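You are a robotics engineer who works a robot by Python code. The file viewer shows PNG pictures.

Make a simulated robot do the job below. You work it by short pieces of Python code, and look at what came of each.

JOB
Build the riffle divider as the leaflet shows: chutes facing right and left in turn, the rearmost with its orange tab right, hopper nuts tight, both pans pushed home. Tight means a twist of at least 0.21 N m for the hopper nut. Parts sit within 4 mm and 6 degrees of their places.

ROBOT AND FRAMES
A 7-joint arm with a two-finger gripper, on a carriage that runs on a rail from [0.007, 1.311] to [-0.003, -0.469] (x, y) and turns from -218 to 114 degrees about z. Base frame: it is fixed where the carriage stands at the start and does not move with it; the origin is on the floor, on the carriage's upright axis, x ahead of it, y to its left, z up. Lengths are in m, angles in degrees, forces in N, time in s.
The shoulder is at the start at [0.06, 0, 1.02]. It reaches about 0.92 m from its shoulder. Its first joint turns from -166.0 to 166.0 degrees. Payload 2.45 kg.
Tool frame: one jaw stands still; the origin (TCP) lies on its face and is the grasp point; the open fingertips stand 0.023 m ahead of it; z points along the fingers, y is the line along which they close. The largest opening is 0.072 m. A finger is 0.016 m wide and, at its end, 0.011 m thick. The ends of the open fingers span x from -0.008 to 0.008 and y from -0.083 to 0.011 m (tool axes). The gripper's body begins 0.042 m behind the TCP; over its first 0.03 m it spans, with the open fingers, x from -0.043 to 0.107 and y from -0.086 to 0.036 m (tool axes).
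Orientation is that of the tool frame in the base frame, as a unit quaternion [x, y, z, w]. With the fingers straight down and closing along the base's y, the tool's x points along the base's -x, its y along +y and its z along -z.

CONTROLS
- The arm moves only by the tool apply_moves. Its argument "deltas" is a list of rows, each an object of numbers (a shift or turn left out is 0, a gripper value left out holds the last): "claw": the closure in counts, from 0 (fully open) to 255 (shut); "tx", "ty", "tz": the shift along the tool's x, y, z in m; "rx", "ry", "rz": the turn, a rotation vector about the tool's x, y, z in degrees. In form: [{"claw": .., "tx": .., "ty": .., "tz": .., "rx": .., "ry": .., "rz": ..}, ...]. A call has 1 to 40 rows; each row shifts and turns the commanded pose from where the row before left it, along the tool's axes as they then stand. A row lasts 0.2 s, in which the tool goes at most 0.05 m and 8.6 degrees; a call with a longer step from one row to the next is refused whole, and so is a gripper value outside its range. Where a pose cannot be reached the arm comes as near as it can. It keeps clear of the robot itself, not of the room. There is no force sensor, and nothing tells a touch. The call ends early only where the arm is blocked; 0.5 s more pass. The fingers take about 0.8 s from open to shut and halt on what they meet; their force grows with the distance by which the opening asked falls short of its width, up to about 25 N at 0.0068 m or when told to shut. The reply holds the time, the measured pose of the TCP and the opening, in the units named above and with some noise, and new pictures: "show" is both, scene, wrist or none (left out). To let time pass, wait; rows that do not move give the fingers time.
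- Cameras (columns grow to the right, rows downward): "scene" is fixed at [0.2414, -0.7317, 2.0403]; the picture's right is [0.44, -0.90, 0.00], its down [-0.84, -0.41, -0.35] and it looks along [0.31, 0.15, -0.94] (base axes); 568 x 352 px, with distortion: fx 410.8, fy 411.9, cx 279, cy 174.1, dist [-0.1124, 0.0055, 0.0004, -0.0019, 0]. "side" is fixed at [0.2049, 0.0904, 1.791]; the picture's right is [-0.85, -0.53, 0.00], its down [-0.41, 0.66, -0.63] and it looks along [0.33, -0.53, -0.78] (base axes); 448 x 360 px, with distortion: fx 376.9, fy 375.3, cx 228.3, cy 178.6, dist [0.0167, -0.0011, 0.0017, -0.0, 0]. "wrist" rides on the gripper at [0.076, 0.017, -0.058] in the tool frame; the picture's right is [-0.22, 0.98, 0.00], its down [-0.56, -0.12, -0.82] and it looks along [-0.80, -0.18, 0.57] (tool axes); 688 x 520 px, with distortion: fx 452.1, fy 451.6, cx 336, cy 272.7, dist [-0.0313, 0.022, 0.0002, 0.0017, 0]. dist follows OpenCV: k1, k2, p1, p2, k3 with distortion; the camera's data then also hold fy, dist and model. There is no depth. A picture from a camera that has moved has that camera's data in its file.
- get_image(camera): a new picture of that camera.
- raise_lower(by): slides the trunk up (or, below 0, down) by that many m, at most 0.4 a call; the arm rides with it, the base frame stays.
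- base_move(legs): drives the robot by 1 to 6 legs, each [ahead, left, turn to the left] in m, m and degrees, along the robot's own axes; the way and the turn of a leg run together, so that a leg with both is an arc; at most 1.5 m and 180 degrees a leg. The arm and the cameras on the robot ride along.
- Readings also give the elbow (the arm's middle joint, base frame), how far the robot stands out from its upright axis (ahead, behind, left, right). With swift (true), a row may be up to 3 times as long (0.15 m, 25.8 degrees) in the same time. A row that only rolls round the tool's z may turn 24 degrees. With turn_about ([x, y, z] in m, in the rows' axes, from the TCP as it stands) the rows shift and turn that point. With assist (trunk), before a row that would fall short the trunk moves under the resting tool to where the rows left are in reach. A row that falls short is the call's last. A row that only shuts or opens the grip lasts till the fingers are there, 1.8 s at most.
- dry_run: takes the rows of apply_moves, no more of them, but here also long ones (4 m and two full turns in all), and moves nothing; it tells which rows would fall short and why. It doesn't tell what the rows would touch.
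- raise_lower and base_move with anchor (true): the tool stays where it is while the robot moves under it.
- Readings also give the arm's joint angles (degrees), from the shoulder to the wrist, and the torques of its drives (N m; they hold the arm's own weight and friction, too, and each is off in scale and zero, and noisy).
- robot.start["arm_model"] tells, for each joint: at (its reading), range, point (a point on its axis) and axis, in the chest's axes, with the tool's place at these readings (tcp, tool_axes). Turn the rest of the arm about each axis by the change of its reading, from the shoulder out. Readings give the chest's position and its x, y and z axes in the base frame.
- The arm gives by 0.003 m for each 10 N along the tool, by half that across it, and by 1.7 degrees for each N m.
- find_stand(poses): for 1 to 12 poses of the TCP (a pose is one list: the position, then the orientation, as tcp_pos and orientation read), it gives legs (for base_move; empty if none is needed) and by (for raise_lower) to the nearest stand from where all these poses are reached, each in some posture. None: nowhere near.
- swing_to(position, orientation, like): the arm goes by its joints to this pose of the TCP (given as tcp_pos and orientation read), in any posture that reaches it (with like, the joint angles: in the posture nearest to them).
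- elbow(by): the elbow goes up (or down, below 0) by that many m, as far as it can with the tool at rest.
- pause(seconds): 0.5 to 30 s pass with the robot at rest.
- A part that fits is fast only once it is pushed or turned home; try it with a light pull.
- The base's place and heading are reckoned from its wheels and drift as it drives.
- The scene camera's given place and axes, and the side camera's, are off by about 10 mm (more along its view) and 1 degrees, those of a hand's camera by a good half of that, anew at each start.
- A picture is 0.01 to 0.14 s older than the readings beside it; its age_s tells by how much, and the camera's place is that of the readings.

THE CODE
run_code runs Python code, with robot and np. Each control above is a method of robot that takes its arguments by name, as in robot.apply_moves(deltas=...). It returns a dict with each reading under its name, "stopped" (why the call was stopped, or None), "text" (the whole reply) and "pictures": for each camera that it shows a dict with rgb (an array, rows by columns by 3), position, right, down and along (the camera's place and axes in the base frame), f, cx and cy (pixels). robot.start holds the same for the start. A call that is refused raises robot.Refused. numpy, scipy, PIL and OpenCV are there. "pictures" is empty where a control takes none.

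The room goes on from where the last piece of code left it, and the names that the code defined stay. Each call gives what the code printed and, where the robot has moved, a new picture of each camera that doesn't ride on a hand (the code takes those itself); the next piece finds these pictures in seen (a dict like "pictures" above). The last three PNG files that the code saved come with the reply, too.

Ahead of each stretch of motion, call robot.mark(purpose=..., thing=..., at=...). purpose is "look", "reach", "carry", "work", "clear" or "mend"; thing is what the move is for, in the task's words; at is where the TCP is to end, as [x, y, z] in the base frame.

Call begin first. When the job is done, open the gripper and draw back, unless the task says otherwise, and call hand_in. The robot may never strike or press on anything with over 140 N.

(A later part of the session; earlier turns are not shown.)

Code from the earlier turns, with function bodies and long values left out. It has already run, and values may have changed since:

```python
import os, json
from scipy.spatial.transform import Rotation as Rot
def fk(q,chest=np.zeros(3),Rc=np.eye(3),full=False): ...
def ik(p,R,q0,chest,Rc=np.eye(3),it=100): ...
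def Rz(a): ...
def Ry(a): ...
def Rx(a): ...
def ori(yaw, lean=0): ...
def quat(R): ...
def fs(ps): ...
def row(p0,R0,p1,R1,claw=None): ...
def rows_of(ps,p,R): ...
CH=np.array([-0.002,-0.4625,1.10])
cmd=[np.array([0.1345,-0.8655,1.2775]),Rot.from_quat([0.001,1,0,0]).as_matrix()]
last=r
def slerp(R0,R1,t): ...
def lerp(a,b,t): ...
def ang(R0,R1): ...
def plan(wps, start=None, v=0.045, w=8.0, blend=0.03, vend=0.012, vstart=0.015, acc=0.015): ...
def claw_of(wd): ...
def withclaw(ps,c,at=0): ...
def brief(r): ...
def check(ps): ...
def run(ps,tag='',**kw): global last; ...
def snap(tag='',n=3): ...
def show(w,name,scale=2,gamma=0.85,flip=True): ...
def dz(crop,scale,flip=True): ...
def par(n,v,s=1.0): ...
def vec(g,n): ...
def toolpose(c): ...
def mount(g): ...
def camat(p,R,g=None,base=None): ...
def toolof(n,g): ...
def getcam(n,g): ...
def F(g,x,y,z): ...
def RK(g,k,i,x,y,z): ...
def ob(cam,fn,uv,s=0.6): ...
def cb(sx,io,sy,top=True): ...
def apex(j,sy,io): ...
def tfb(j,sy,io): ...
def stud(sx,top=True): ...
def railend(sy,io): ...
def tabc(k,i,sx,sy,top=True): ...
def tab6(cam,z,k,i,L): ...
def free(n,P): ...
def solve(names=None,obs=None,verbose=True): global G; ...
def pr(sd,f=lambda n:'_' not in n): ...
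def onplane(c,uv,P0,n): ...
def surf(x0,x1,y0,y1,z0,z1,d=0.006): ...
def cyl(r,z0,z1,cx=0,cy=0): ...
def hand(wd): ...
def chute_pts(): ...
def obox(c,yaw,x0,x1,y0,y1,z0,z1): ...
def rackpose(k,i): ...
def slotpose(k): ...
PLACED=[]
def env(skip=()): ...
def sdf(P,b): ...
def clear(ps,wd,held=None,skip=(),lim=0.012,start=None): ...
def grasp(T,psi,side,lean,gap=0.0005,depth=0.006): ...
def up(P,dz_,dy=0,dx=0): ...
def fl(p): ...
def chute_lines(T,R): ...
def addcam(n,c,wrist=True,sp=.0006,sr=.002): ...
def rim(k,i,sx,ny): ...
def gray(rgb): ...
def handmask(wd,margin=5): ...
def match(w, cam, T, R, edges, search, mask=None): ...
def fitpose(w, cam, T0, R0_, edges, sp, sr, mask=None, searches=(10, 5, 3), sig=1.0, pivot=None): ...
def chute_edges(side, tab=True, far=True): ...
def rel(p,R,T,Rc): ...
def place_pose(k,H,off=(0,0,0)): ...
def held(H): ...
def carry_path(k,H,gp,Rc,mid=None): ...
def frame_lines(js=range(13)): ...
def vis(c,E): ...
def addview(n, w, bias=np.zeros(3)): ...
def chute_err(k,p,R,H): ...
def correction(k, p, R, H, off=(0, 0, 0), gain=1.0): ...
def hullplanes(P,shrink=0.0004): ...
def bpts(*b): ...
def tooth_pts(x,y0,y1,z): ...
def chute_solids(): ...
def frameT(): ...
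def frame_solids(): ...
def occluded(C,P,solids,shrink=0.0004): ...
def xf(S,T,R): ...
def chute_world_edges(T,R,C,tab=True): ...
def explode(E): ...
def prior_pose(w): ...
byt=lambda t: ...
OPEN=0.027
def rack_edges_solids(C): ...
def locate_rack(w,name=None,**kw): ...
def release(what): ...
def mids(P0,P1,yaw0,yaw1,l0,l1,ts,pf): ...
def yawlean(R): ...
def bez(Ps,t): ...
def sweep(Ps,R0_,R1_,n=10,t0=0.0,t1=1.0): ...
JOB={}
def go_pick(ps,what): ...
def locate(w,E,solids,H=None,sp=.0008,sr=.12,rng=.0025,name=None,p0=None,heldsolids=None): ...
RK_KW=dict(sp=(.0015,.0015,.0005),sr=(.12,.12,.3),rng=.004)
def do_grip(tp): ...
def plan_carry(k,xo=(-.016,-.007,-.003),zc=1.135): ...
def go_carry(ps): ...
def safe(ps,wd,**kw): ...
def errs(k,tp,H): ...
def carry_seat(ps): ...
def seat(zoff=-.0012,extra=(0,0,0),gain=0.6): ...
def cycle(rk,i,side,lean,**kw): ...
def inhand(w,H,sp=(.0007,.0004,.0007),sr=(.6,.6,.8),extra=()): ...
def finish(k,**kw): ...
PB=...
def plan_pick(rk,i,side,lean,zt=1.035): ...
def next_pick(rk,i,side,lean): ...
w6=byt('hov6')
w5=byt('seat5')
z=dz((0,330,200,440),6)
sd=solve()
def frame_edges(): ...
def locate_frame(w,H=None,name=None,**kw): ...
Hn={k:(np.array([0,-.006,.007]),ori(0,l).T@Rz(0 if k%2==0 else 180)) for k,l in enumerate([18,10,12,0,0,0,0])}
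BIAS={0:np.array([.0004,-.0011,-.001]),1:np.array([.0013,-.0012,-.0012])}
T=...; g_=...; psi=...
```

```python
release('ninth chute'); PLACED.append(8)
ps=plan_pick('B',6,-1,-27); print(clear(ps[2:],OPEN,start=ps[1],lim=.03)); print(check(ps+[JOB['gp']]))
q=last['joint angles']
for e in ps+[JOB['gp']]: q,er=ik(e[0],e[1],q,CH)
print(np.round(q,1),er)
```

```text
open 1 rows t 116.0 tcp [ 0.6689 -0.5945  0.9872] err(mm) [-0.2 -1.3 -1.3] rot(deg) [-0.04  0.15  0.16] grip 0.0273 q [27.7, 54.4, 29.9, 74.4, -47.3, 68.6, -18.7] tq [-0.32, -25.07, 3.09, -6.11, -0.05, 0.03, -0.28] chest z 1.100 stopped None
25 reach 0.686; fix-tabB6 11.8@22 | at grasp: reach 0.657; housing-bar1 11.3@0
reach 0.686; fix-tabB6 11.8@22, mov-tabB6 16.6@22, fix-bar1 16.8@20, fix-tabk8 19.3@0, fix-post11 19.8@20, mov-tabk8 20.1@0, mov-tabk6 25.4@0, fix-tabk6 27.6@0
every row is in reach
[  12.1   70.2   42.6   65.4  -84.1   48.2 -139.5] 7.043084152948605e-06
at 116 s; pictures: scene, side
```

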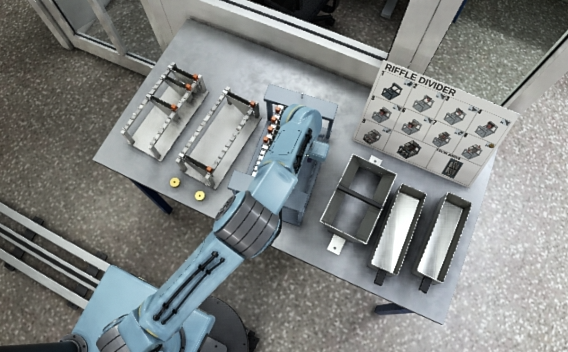

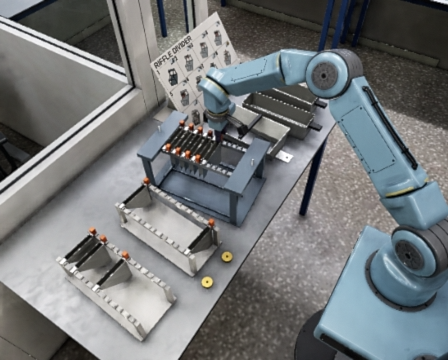

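```python
w=go_pick(ps,'tenth chute'); JOB['tp']=tp=locate_rack(w,'a.png',**RK_KW)
if np.abs(tp[0]-cmd[0]-PB['B',-1]).max()<.003:
    w=do_grip(tp); ps=plan_carry(9)
```

```text
pre9 25 rows t 121.5 tcp [ 0.7905 -0.3948  0.942 ] err(mm) [ 0.6 -3.4 -1.3] rot(deg) [ 0.12 -0.1   0.08] grip 0.0273 q [13.1, 67.9, 44.2, 66.1, -83.1, 50.3, -141.8] tq [-1.37, -28.02, 5.3, -4.73, 0.0, -0.39, -0.22] chest z 1.100 stopped None
locate: n 52/57 med 0.13 px, from prior mm [ 0.9 -1.6 -0.1] (sd [0.2 0.4 0.5]); true-cmd mm [ 1.6 -3.2 -0.7] deg [ 0.13 -0.12  0.01]
grip9 4 rows t 123.1 tcp [ 0.7918 -0.3868  0.9142] err(mm) [ 1.3 -0.6 -0.2] rot(deg) [ 0.16 -0.22 -0.05] grip 0.0119 q [11.8, 70.2, 42.6, 65.7, -84.3, 48.0, -139.0] tq [-0.9, -27.95, 5.46, -5.08, 0.03, -0.3, -0.25] chest z 1.100 stopped None
in hand: n 38 med 0.13 px; shift mm [ 0.7 -0.   0.3] (sd [0.2 0.4 0.4]) turn deg [-0.03 -0.04 -0.13] (sd [0.28 0.12 0.14])
[ 0.0035 -0.006   0.0082] [-0.0302 -0.0366 -0.1281]
30 all: reach 0.697; held-rail1 1.2@25, held-rail-1 2.2@25, held-bodyk8 6.1@25, held-tabk8 8.4@25 
   cruise: reach 0.697;  | every row is in reach
at 123 s; pictures: scene, side, a.png, b.png
```

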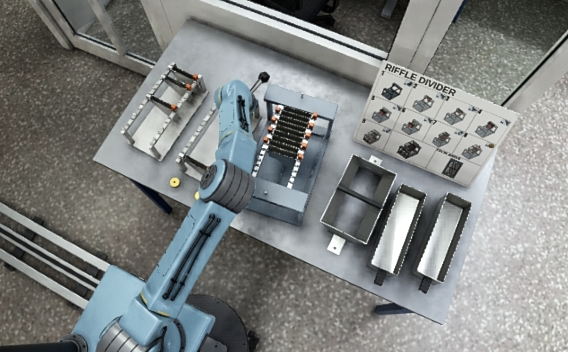

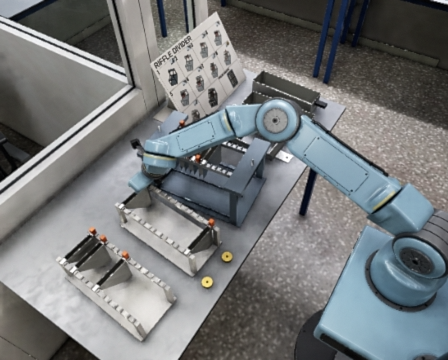

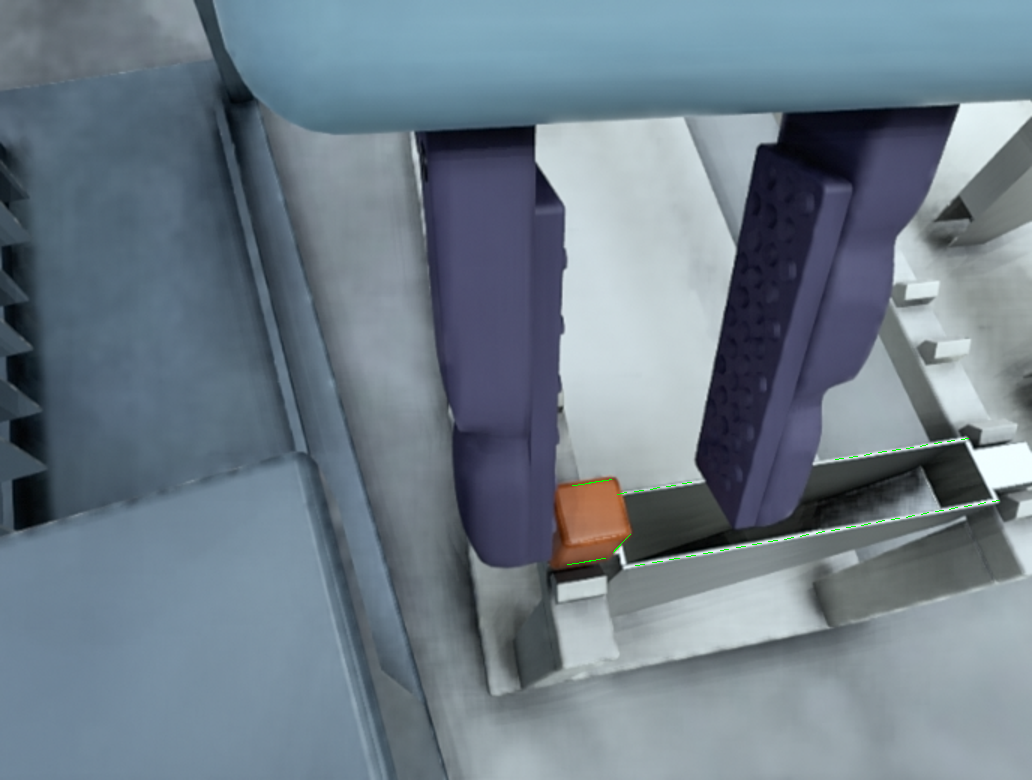

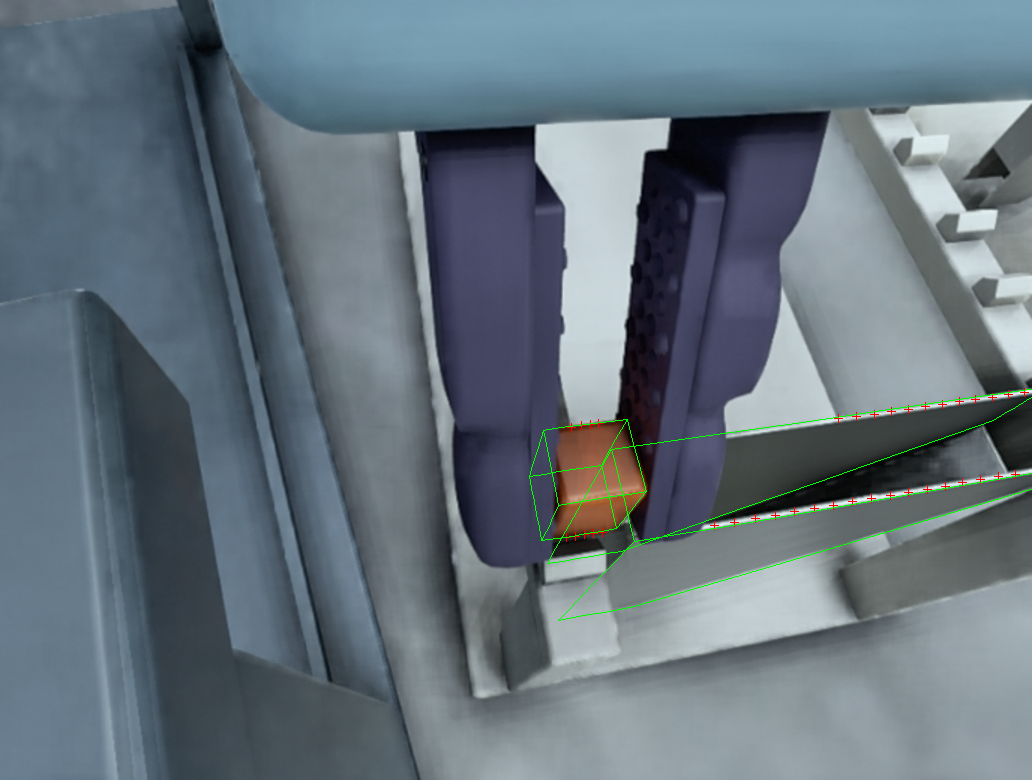

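```python
w=carry_seat(ps)
```

```text
hov9 30 rows t 129.6 tcp [ 0.6449 -0.4901  1.0037] err(mm) [ 0.4 -1.5 -1. ] rot(deg) [ 0.29 -0.18  0.05] grip 0.0119 q [11.0, 59.6, 21.8, 59.6, -55.0, 110.9, -32.7] tq [-0.96, -27.78, 2.34, -5.76, 0.09, 0.49, -0.2] chest z 1.099 stopped None
in hand: n 43 med 0.19 px; shift mm [-0.1 -0.   0. ] (sd [0.1 0.3 0.3]) turn deg [-0.12 -0.03  0.04] (sd [0.28 0.12 0.13])
locate: n 55/56 med 0.35 px, from prior mm [ 0.9 -0.5 -0.1] (sd [0.1 0.2 0.4]); true-cmd mm [ 1.4 -1.3 -0.8] deg [ 0.19 -0.08  0.16]
near lug [-2.8 -1.5 16.4] far lug [-2.4 -1.5 15.8] outlet [-2.6 -1.1 16.3]
move [  2.9   2.  -17.6] [-0.18  0.02 -0.12]
seat9 4 rows t 130.8 tcp [ 0.6491 -0.4881  0.9863] err(mm) [ 1.7 -1.5 -0.8] rot(deg) [ 0.33 -0.21  0.08] grip 0.0119 q [10.6, 61.3, 21.7, 59.1, -54.6, 109.2, -31.6] tq [-1.5, -27.48, 2.06, -5.64, 0.05, 0.41, -0.12] chest z 1.099 stopped None
in hand: n 42 med 0.34 px; shift mm [-0.  -0.  -0.1] (sd [0.1 0.3 0.3]) turn deg [-0.22 -0.05 -0.07] (sd [0.28 0.12 0.13])
locate: n 37/40 med 0.65 px, from prior mm [ 0.1 -0.5  0.1] (sd [0.1 0.2 0.4]); true-cmd mm [ 1.1 -0.9 -0.2] deg [ 0.25 -0.1   0.3 ]
near lug [ 0.1  0.6 -0.7] far lug [ 0.4  0.6 -1.4] outlet [ 0.2  1.2 -0.8]
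at 131 s; pictures: scene, side, a.png, b.png
```

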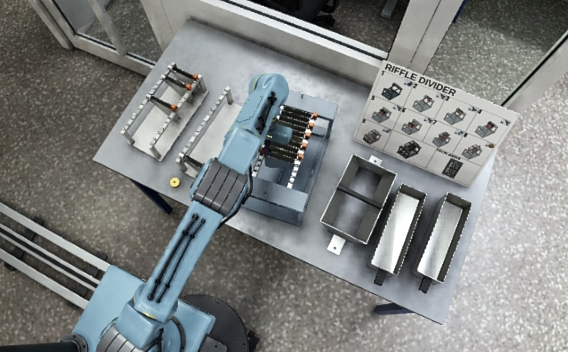

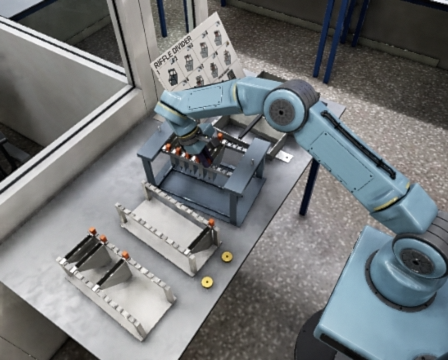

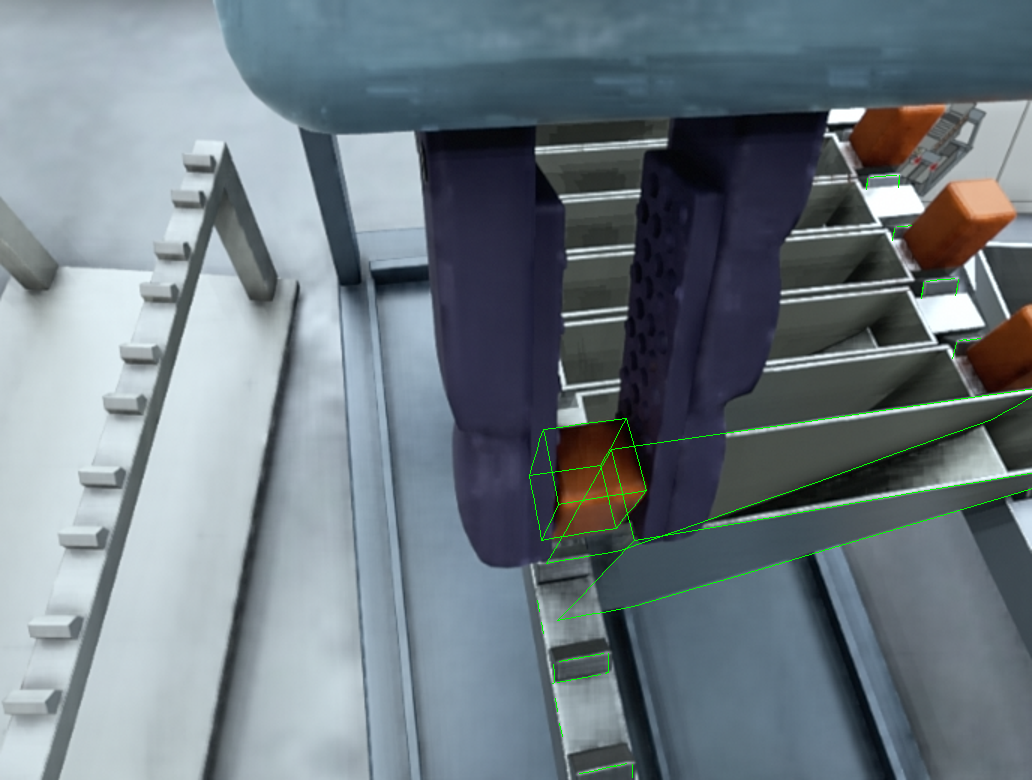

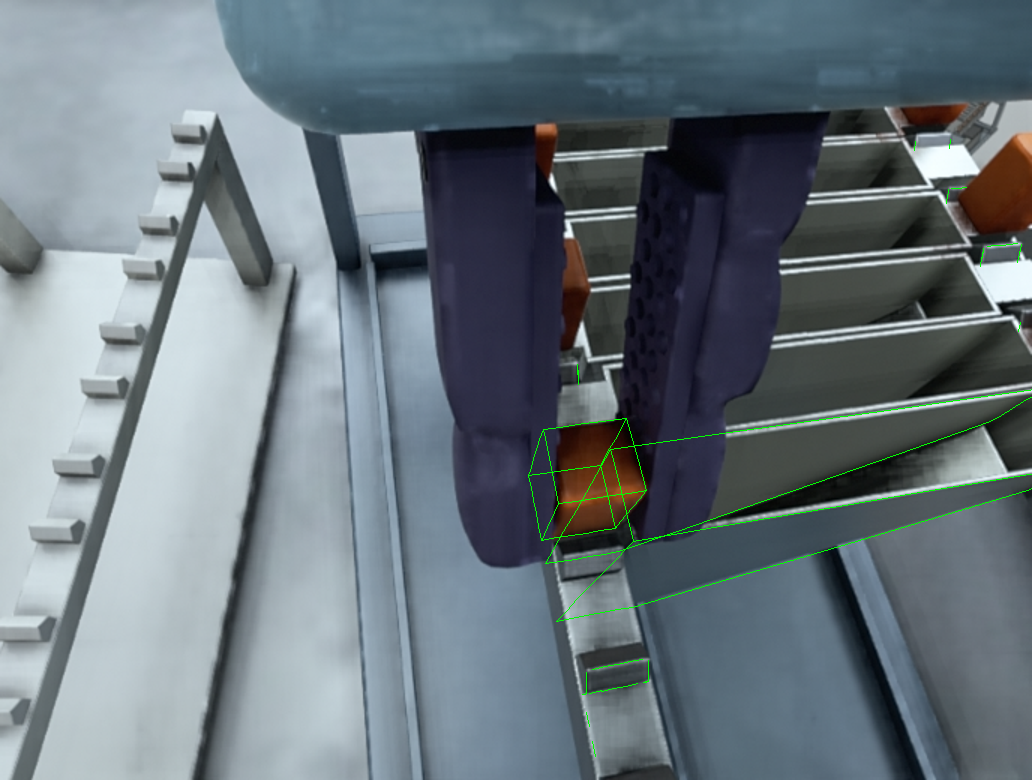

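```python
BIAS[0]=np.array([.0008,-.0012,-.001])
w=cycle('B',0,1,0)
```

```text
open 1 rows t 131.5 tcp [ 0.6491 -0.4879  0.9862] err(mm) [ 1.7 -1.3 -0.9] rot(deg) [ 0.25 -0.24  0.22] grip 0.0273 q [10.6, 61.3, 21.6, 59.1, -54.6, 109.2, -31.6] tq [-0.82, -27.4, 2.52, -5.85, 0.1, 0.5, -0.24] chest z 1.099 stopped None
9 reach 0.641;  | at grasp: reach 0.501; housing-bar-1 4.5@0, housing-post-11 7.6@0
pre10 9 rows t 133.8 tcp [ 0.5472 -0.3535  0.9435] err(mm) [-0.1 -1.6 -1.7] rot(deg) [0.   0.   0.18] grip 0.0273 q [4.1, 43.7, 23.8, 106.4, -39.2, 41.7, 30.6] tq [-0.96, -21.18, 2.07, -4.27, 0.09, 0.07, -0.27] chest z 1.098 stopped None
locate: n 66/71 med 0.16 px, from prior mm [ 1.1 -0.3 -0.3] (sd [0.3 0.2 0.4]); true-cmd mm [ 1.3 -1.2 -0.9] deg [-0.03  0.1   0.29]
grip10 4 rows t 135.4 tcp [ 0.5474 -0.3565  0.9139] err(mm) [ 0.6 -1.3 -2.2] rot(deg) [-0.03 -0.02  0.01] grip 0.0118 q [3.8, 46.9, 22.8, 106.8, -41.4, 37.9, 34.5] tq [-1.41, -21.81, 2.72, -3.7, 0.16, 0.13, -0.24] chest z 1.100 stopped None
in hand: n 42 med 0.10 px; shift mm [-0.3 -0.   0.5] (sd [0.3 0.4 0.3]) turn deg [ 0.03  0.01 -0.02] (sd [0.25 0.12 0.22])
[ 0.0003 -0.006   0.007 ] [ 0.028   0.0073 -0.023 ]
16 all: reach 0.604; held-rail1 0.9@11, held-rail-1 3.8@11, held-bodyk9 5.6@11, held-tabk9 7.5@11 
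   cruise: reach 0.601;  | every row is in reach
hov10 16 rows t 139.0 tcp [ 0.6325 -0.5977  1.004 ] err(mm) [ 0.3 -2.3 -1.7] rot(deg) [ 0.15 -0.21 -0.19] grip 0.0118 q [29.2, 47.9, 27.2, 84.2, -41.5, 63.0, -17.9] tq [-1.1, -25.03, 2.83, -5.79, 0.09, 0.11, -0.31] chest z 1.100 stopped None
in hand: n 47 med 0.14 px; shift mm [0. 0. 0.] (sd [0.2 0.3 0.2]) turn deg [-0.1   0.04 -0.04] (sd [0.25 0.12 0.22])
locate: n 117/125 med 0.48 px, from prior mm [-0.3 -0.3 -0.4] (sd [0.2 0.1 0.3]); true-cmd mm [ 0.1 -1.5 -1.4] deg [ 0.17  0.01 -0.2 ]
near lug [-3.8  1.4 15.6] far lug [-3.3  1.4 15.8] outlet [-3.7  1.5 15.7]
move [  4.1  -0.9 -16.8] [-0.04 -0.02  0.14]
seat10 4 rows t 140.3 tcp [ 0.6354 -0.5978  0.9878] err(mm) [-0.9 -1.4 -1.1] rot(deg) [0.18 0.04 0.01] grip 0.0118 q [28.7, 49.6, 26.7, 83.5, -41.8, 61.7, -17.6] tq [-1.35, -25.03, 3.95, -5.9, 0.12, -0.18, -0.28] chest z 1.100 stopped None
in hand: n 48 med 0.26 px; shift mm [-0.  -0.  -0.1] (sd [0.2 0.3 0.2]) turn deg [-0.16  0.06 -0.22] (sd [0.25 0.12 0.23])
locate: n 80/85 med 0.37 px, from prior mm [ 0.1 -0.7  0.5] (sd [0.2 0.1 0.3]); true-cmd mm [-0.1 -1.3 -0.4] deg [0.13 0.09 0.11]
near lug [-0.   0.1 -0.4] far lug [-0.   0.1 -0.7] outlet [-0.2 -0.2 -0.4]
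at 140 s; pictures: scene, side, c.png, a.png, b.png
```

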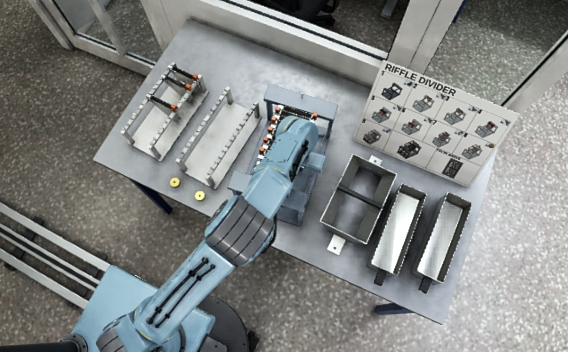

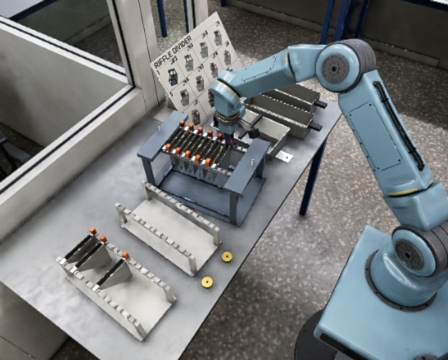

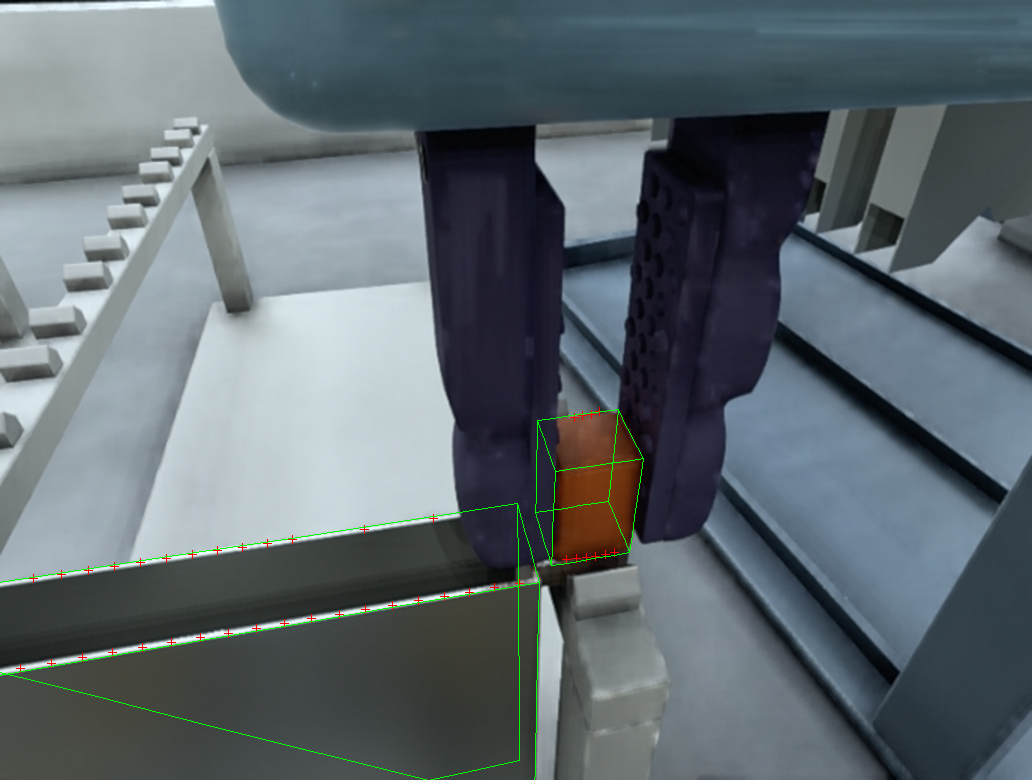

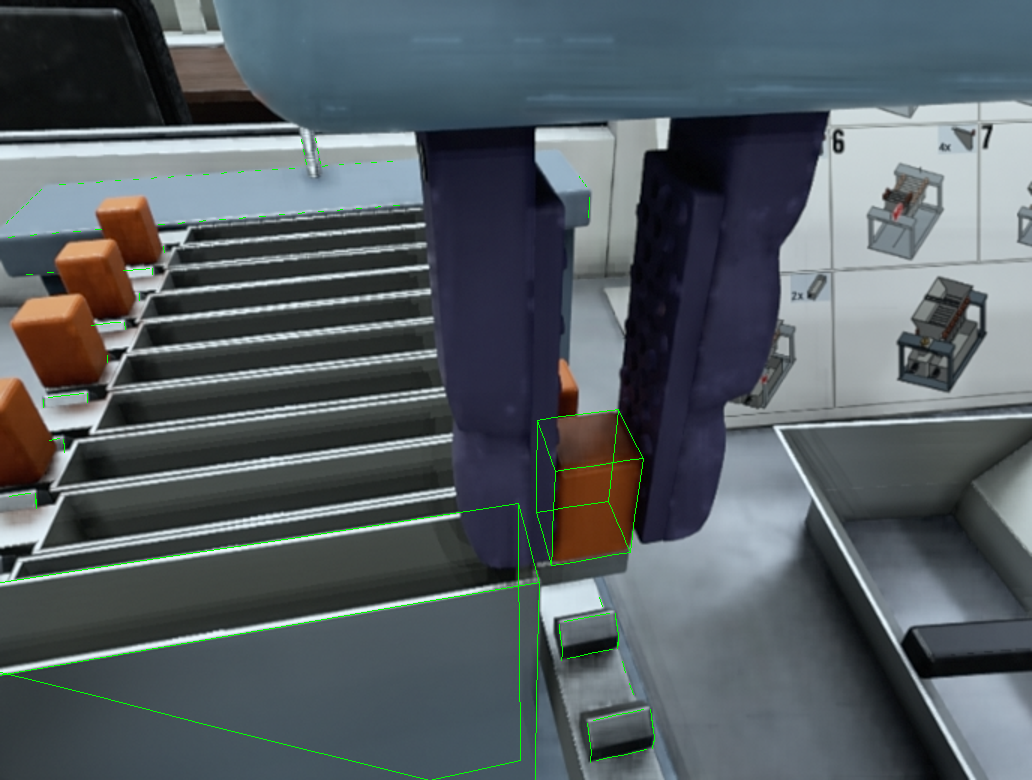

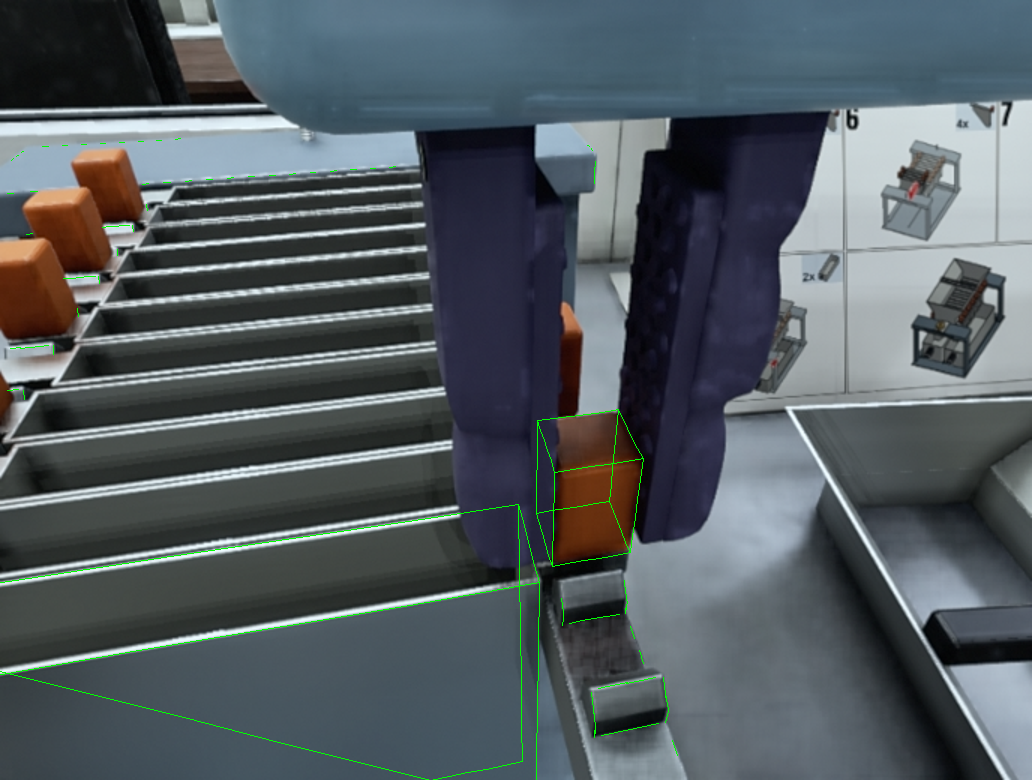

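```python
T,psi=rackpose('A',6); g_=grasp(T,psi,-1,-34); print(clear([g_],OPEN,start=up(g_,.03),skip=('A6','rack'),lim=.03))
w=cycle('A',6,-1,-34)
```

```text
reach 0.709; fix-tabA5 18.8@0, mov-tabA5 23.5@0, mov-bodyA5 28.5@0, housing-tabA5 28.8@0
open 1 rows t 140.8 tcp [ 0.6355 -0.5975  0.9879] err(mm) [-0.8 -1.1 -1. ] rot(deg) [0.18 0.04 0.01] grip 0.0268 q [28.6, 49.6, 26.7, 83.5, -41.8, 61.7, -17.6] tq [-0.6, -24.76, 3.04, -5.28, 0.12, -0.07, -0.34] chest z 1.100 stopped None
25 reach 0.725; fix-tabA6 11.6@22 | at grasp: reach 0.709; 
pre11 25 rows t 146.2 tcp [ 0.8022 -0.1765  0.9403] err(mm) [ 2.2  0.1 -2.2] rot(deg) [0.05 0.03 0.07] grip 0.0268 q [-13.4, 74.7, 35.6, 44.2, -82.7, 54.9, -134.8] tq [-0.94, -30.33, 3.08, -5.85, -0.16, -0.44, -0.21] chest z 1.102 stopped None
locate: n 49/65 med 0.18 px, from prior mm [ 1.3 -1.4  0. ] (sd [0.2 0.7 0.4]); true-cmd mm [ 2.9 -1.5 -1.2] deg [ 0.03 -0.09 -0.01]
grip11 4 rows t 147.9 tcp [ 0.8005 -0.1746  0.9123] err(mm) [ 0.5 -1.5 -1.8] rot(deg) [ 0.04 -0.06 -0.2 ] grip 0.0121 q [-14.2, 77.3, 34.6, 42.9, -83.0, 53.2, -133.2] tq [-1.11, -30.95, 3.46, -5.99, -0.15, -0.51, -0.18] chest z 1.102 stopped None
in hand: n 30 med 0.25 px; shift mm [-0.1  0.   0.2] (sd [0.1 0.4 0.4]) turn deg [-0.04 -0.03 -0.3 ] (sd [0.28 0.12 0.12])
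[ 0.0034 -0.006   0.0083] [-0.0376 -0.0297 -0.2985]
30 all: reach 0.724; held-rail1 1.2@25, held-rail-1 2.2@25, held-bodyk10 6.1@25, held-tabk10 8.4@25 
   cruise: reach 0.724;  | every row is in reach
hov11 30 rows t 154.4 tcp [ 0.6114 -0.4935  1.0027] err(mm) [ 0.1 -1.6 -1.2] rot(deg) [ 0.14 -0.07  0.13] grip 0.0121 q [8.1, 57.1, 13.5, 65.5, -50.4, 113.3, -37.3] tq [-1.09, -27.43, 1.48, -5.55, 0.06, 0.55, -0.18] chest z 1.100 stopped None
in hand: n 33 med 0.30 px; shift mm [-0.1 -0.  -0.1] (sd [0.1 0.3 0.3]) turn deg [-0.14 -0.02  0.01] (sd [0.28 0.12 0.12])
locate: n 74/79 med 0.76 px, from prior mm [ 0.4 -0.7  0.1] (sd [0.1 0.2 0.4]); true-cmd mm [ 0.5 -1.6 -0.8] deg [0.12 0.03 0.05]
near lug [-3.8 -1.7 16.3] far lug [-3.7 -1.7 15.8] outlet [-3.8 -1.3 16.2]
move [  3.9   2.2 -17.5] [-0.16 -0.04 -0.04]
seat11 4 rows t 155.5 tcp [ 0.6147 -0.4913  0.9858] err(mm) [-0.5 -1.6 -0.6] rot(deg) [ 0.37 -0.02  0.02] grip 0.0121 q [7.7, 59.1, 13.4, 64.3, -49.9, 112.3, -36.5] tq [-0.92, -25.45, 0.79, -5.97, -0.22, 0.18, -0.23] chest z 1.100 stopped None
in hand: n 34 med 0.23 px; shift mm [-0.1  0.  -0. ] (sd [0.1 0.3 0.3]) turn deg [-0.11 -0.03 -0.16] (sd [0.28 0.12 0.12])
locate: n 46/53 med 0.64 px, from prior mm [ 0.7 -0.5  0.4] (sd [0.2 0.2 0.4]); true-cmd mm [ 0.6 -1.   0.5] deg [0.34 0.12 0.08]
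near lug [ 0.4  0.8 -0.1] far lug [ 0.2  0.8 -0.9] outlet [ 0.2  1.4 -0.2]
at 156 s; pictures: scene, side, c.png, a.png, b.png
```

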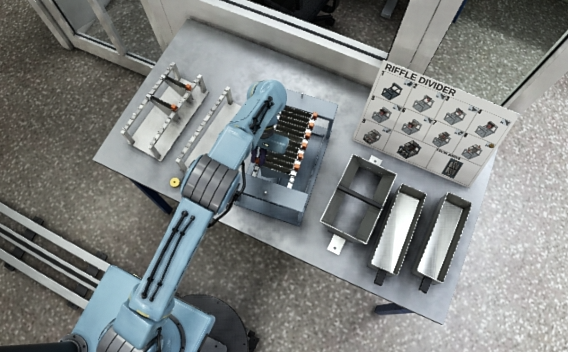

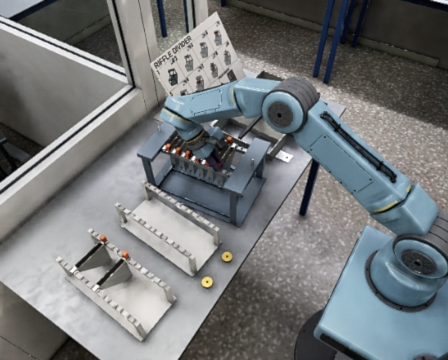

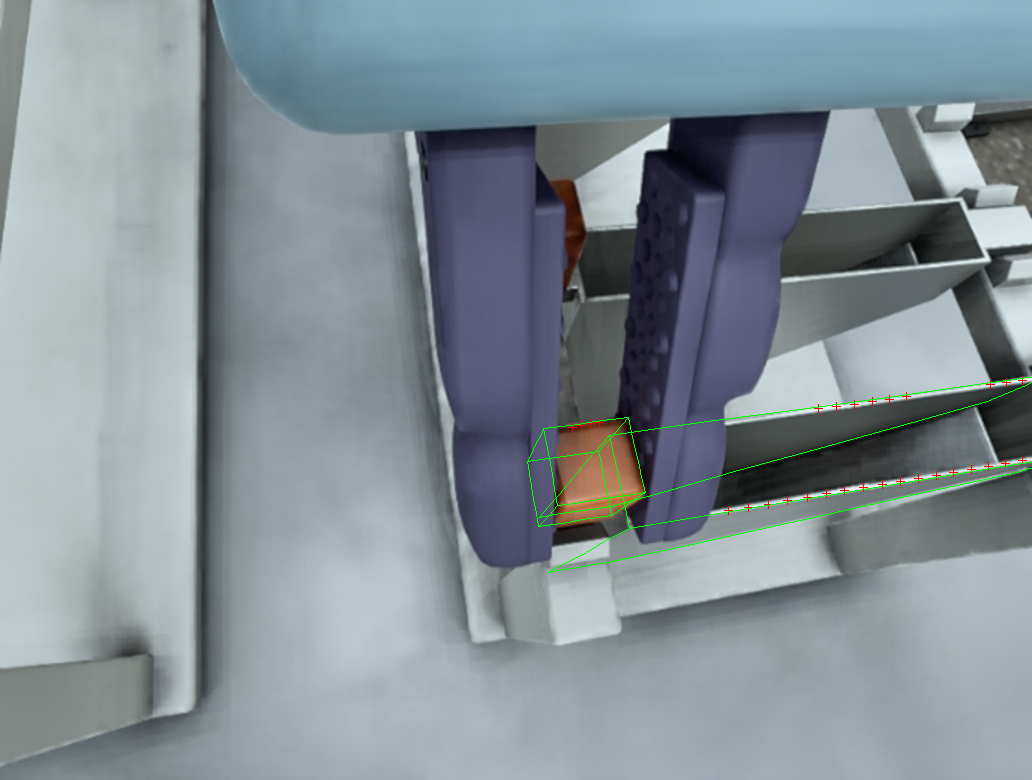

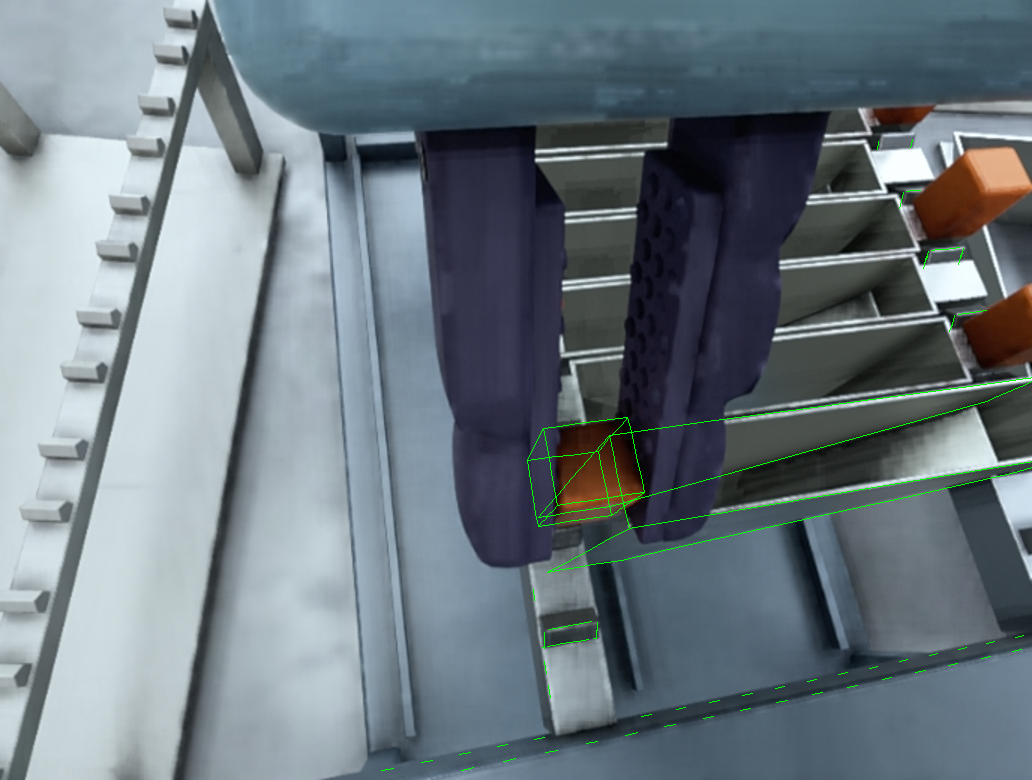

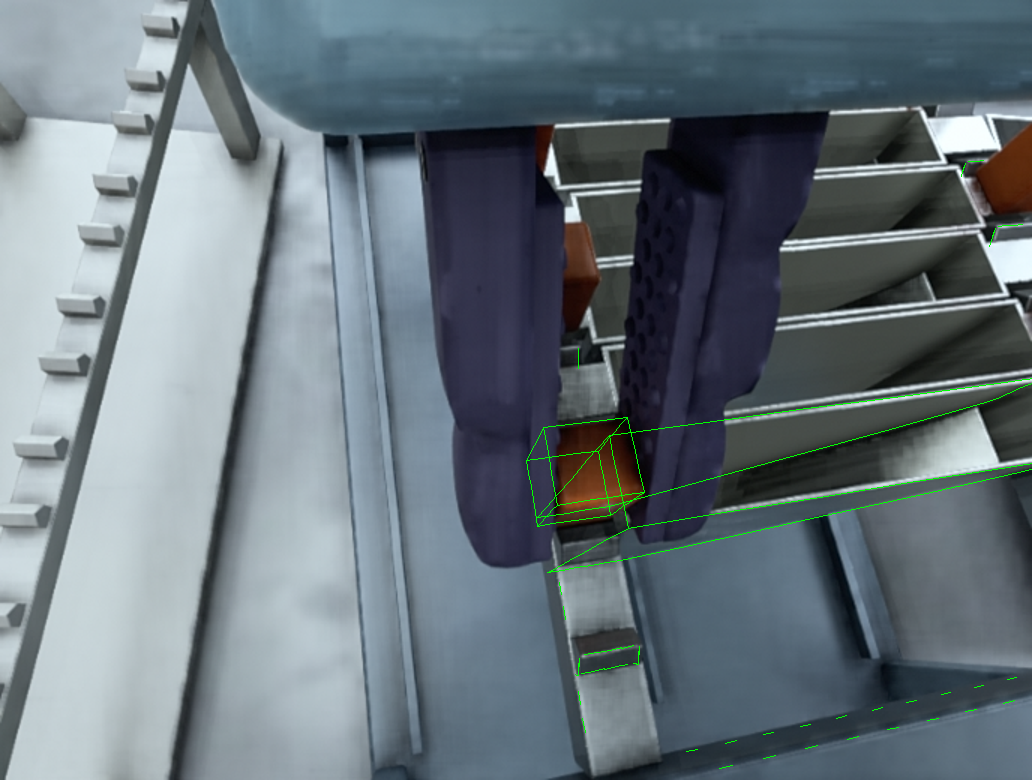

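```python
def cycle(rk,i,side,lean,**kw):
    k=JOB['k']+1
    if not next_pick(rk,i,side,lean): print('pick offset large'); return
    return finish(k,**kw)
w=cycle('A',3,1,0,xo=(-.009,-.007,-.003))
```

```text
open 1 rows t 156.1 tcp [ 0.616  -0.4905  0.9845] err(mm) [ 0.8 -0.8 -1.9] rot(deg) [-0.1  -0.16  0.04] grip 0.0273 q [7.6, 59.0, 13.3, 64.6, -49.9, 111.8, -35.9] tq [-1.21, -27.16, 1.35, -5.44, 0.06, 0.42, -0.17] chest z 1.100 stopped None
12 reach 0.706;  | at grasp: reach 0.700; 
pre12 12 rows t 159.1 tcp [ 0.6856 -0.1501  0.9422] err(mm) [ 1.3 -0.8 -2.6] rot(deg) [ 0.    0.   -0.25] grip 0.0273 q [-21.2, 68.1, 15.4, 46.3, -38.0, 79.4, 14.3] tq [-1.57, -29.02, 1.29, -6.67, 0.04, 0.2, -0.31] chest z 1.099 stopped None
locate: n 96/110 med 0.27 px, from prior mm [ 1.7  0.1 -0.5] (sd [0.2 0.2 0.3]); true-cmd mm [ 2.7 -0.8 -2. ] deg [0.   0.08 0.04]
grip12 4 rows t 160.8 tcp [ 0.6827 -0.1522  0.9156] err(mm) [-0.2  0.3 -1.6] rot(deg) [0.   0.19 0.03] grip 0.0120 q [-20.2, 69.7, 17.6, 48.0, -39.6, 75.9, 17.0] tq [-1.09, -29.43, 1.65, -6.32, 0.13, 0.14, -0.3] chest z 1.099 stopped None
in hand: n 42 med 0.12 px; shift mm [-0.1  0.  -0.1] (sd [0.3 0.4 0.3]) turn deg [-0.01  0.02 -0.16] (sd [0.25 0.12 0.22])
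[ 0.0001 -0.006   0.0076] [-0.0113  0.0184 -0.1563]
20 all: reach 0.707; held-rail1 0.9@15, held-rail-1 3.8@15, held-bodyk11 5.6@15, held-tabk11 7.5@15 
   cruise: reach 0.697;  | every row is in reach
hov12 20 rows t 165.3 tcp [ 0.599  -0.6002  1.0047] err(mm) [ 0.7 -1.3 -1.7] rot(deg) [-0.   -0.21 -0.21] grip 0.0120 q [25.4, 42.2, 17.3, 92.3, -30.3, 55.6, -22.6] tq [-1.47, -22.6, 1.53, -6.11, 0.06, -0.05, -0.28] chest z 1.100 stopped None
in hand: n 47 med 0.23 px; shift mm [ 0.1 -0.  -0.1] (sd [0.2 0.3 0.2]) turn deg [-0.14  0.03 -0.05] (sd [0.25 0.12 0.22])
locate: n 102/116 med 0.48 px, from prior mm [-0.4 -0.7  0. ] (sd [0.2 0.2 0.3]); true-cmd mm [-0.1 -1.7 -1.3] deg [-0.04 -0.04 -0.2 ]
near lug [-3.9  1.  15.7] far lug [-3.4  1.  15.3] outlet [-3.8  0.8 15.6]
move [  4.2  -0.7 -16.8] [0.11 0.01 0.15]
seat12 4 rows t 166.4 tcp [ 0.6018 -0.6009  0.9887] err(mm) [-0.7 -1.3 -0.8] rot(deg) [-0.13  0.12  0.1 ] grip 0.0120 q [25.8, 44.2, 18.4, 91.8, -32.1, 54.8, -21.1] tq [-2.94, -22.56, 2.27, -5.8, 0.07, -0.54, -0.33] chest z 1.100 stopped None
in hand: n 48 med 0.20 px; shift mm [-0.  -0.  -0.1] (sd [0.2 0.3 0.2]) turn deg [-0.09  0.04 -0.24] (sd [0.25 0.12 0.22])
locate: n 71/81 med 0.71 px, from prior mm [-0.7 -0.3  0.5] (sd [0.2 0.2 0.3]); true-cmd mm [-0.9 -1.  -0.1] deg [-0.21  0.2   0.03]
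near lug [-0.6  0.5 -0. ] far lug [-0.4  0.5 -0.6] outlet [-1.   0.1 -0.2]
at 166 s; pictures: scene, side, c.png, a.png, b.png
```

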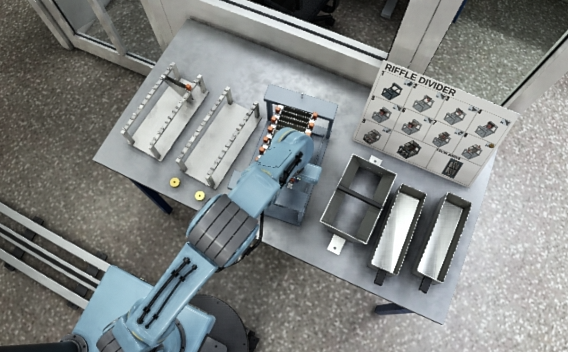

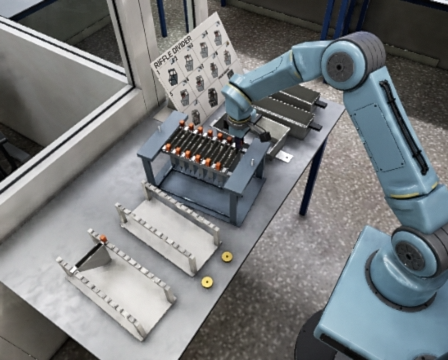

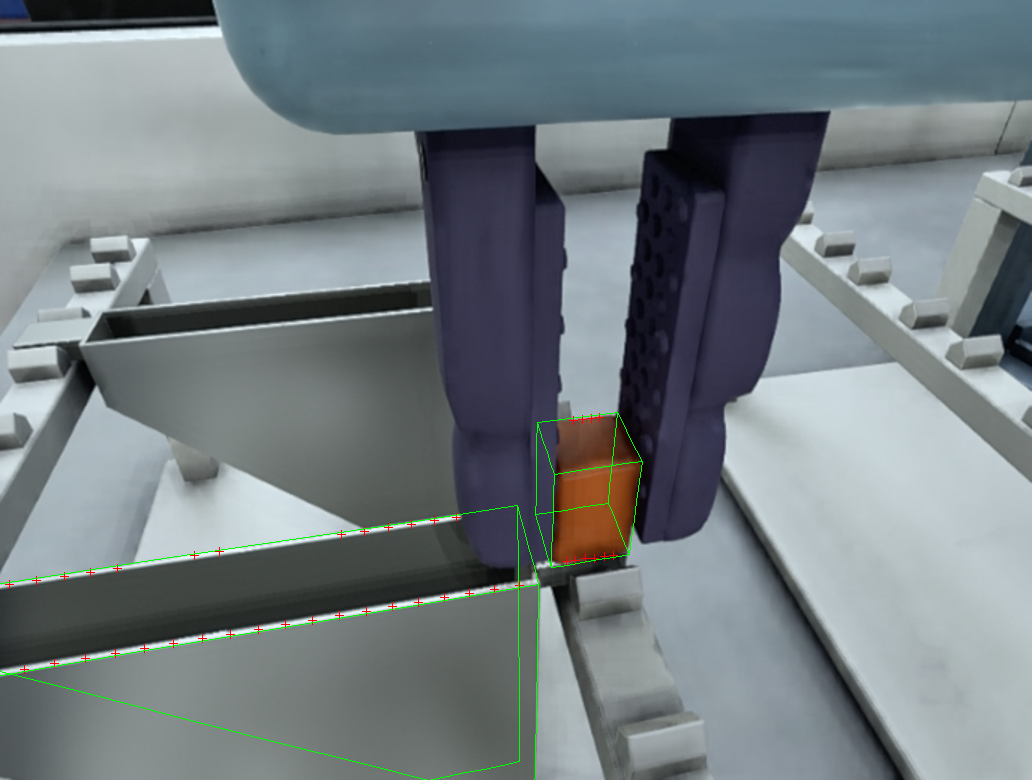

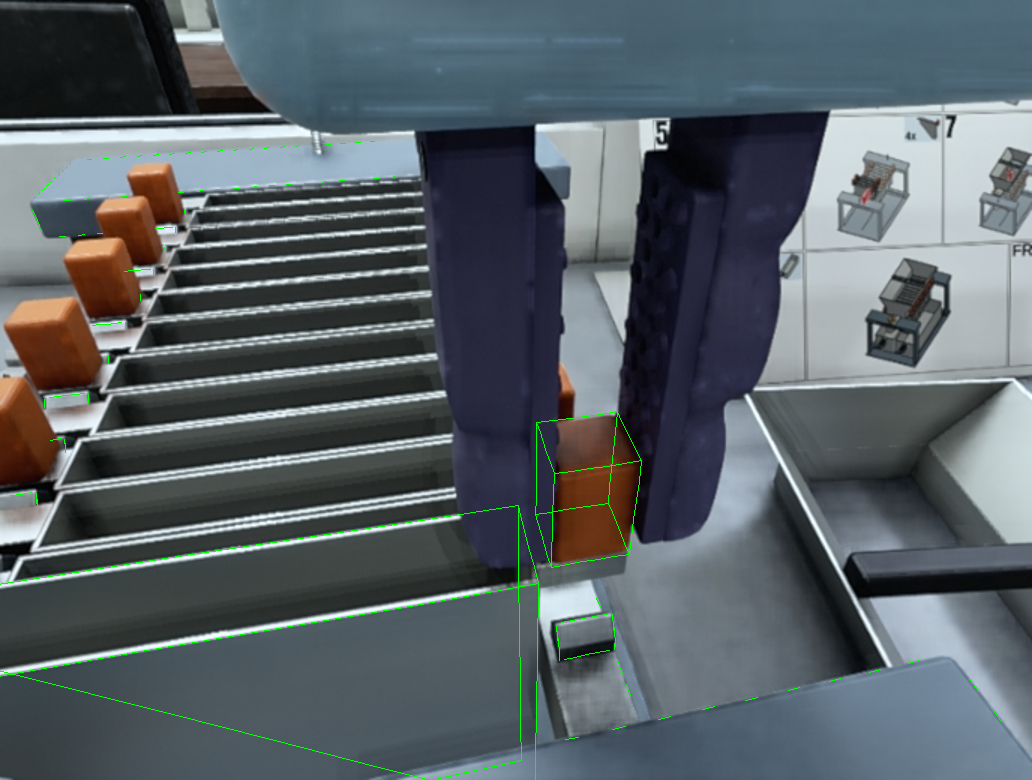

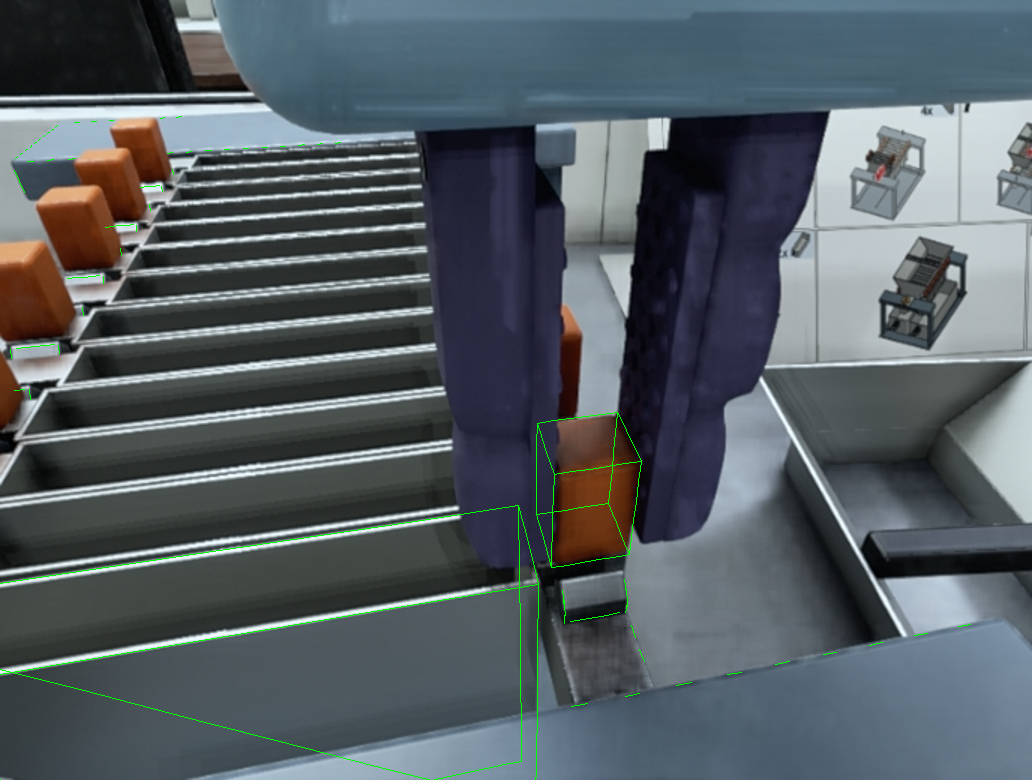

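```python
ok=next_pick('A',5,-1,-25)
if ok:
    w=do_grip(JOB['tp']); os.replace('b.png','c.png')
    k=13; H=JOB['H']; b=np.array([.0006,-.0014,-.001]); ey=(cmd[1]@H[1])[:,1]
    pp=lambda off:(place_pose(k,H,off)[0]-b,place_pose(k,H,off)[1])
    top=pp((-.0008,-.005,.125)); ent=pp((-.0008,-.005,.099))
    a=(cmd[0]+[0,0,.02],cmd[1]); l=(cmd[0]+ey*.003+[0,0,.112],cmd[1])
    p1=np.array([l[0][0]-.02,l[0][1],1.165]); p2=np.array([top[0][0],top[0][1],1.165])
    ps=plan([a+(.005,),l+(.02,)]+sweep([l[0],p1,p2,top[0]],l[1],top[1],n=12,t0=.05,t1=.92)+[top+(.015,),ent],vstart=.008,vend=.008,acc=.01)
    JOB['k']=13
    print(len(ps),clear(ps[5:],.012,held(H),start=ps[4],lim=.025),check(ps))
```

```text
open 1 rows t 166.9 tcp [ 0.6023 -0.6008  0.9887] err(mm) [-0.2 -1.2 -0.8] rot(deg) [-0.24 -0.   -0.13] grip 0.0275 q [25.7, 44.3, 18.3, 91.7, -32.1, 54.7, -21.0] tq [-1.01, -23.75, 2.14, -5.02, 0.22, -0.06, -0.3] chest z 1.100 stopped None
25 reach 0.703; fix-tabA5 11.9@22 | at grasp: reach 0.695; 
pre13 25 rows t 172.4 tcp [ 0.7603 -0.1731  0.9425] err(mm) [ 0.4  0.8 -1. ] rot(deg) [-0.21  0.05 -0.04] grip 0.0275 q [-12.5, 70.3, 35.2, 51.4, -75.0, 60.0, -138.9] tq [-0.78, -29.54, 4.05, -5.84, 0.02, -0.45, -0.24] chest z 1.098 stopped None
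locate: n 53/58 med 0.17 px, from prior mm [ 1.2 -1.1 -0.1] (sd [0.2 0.4 0.5]); true-cmd mm [ 1.4 -0.4 -0.4] deg [-0.23  0.   -0.09]
grip13 4 rows t 174.6 tcp [ 0.7608 -0.1718  0.9124] err(mm) [-0.6 -0.3 -1.9] rot(deg) [ 0.18 -0.22  0.25] grip 0.0120 q [-12.7, 72.8, 34.6, 51.2, -75.3, 56.6, -136.6] tq [-2.48, -27.82, 3.58, -4.75, 0.12, -0.33, -0.14] chest z 1.098 stopped None
in hand: n 38 med 0.18 px; shift mm [-0.5  0.   0.2] (sd [0.2 0.4 0.4]) turn deg [-0.07 -0.02 -0.33] (sd [0.28 0.12 0.14])
[ 0.0022 -0.006   0.0077] [-0.0695 -0.0153 -0.3266]
28 reach 0.700; held-bar-1 9.8@22, held-bodyk12 10.5@22, held-rail1 10.9@22, held-bodyk11 22.5@22, held-tabk11 22.7@22 every row is in reach
at 175 s; pictures: scene, side, a.png, c.png
```

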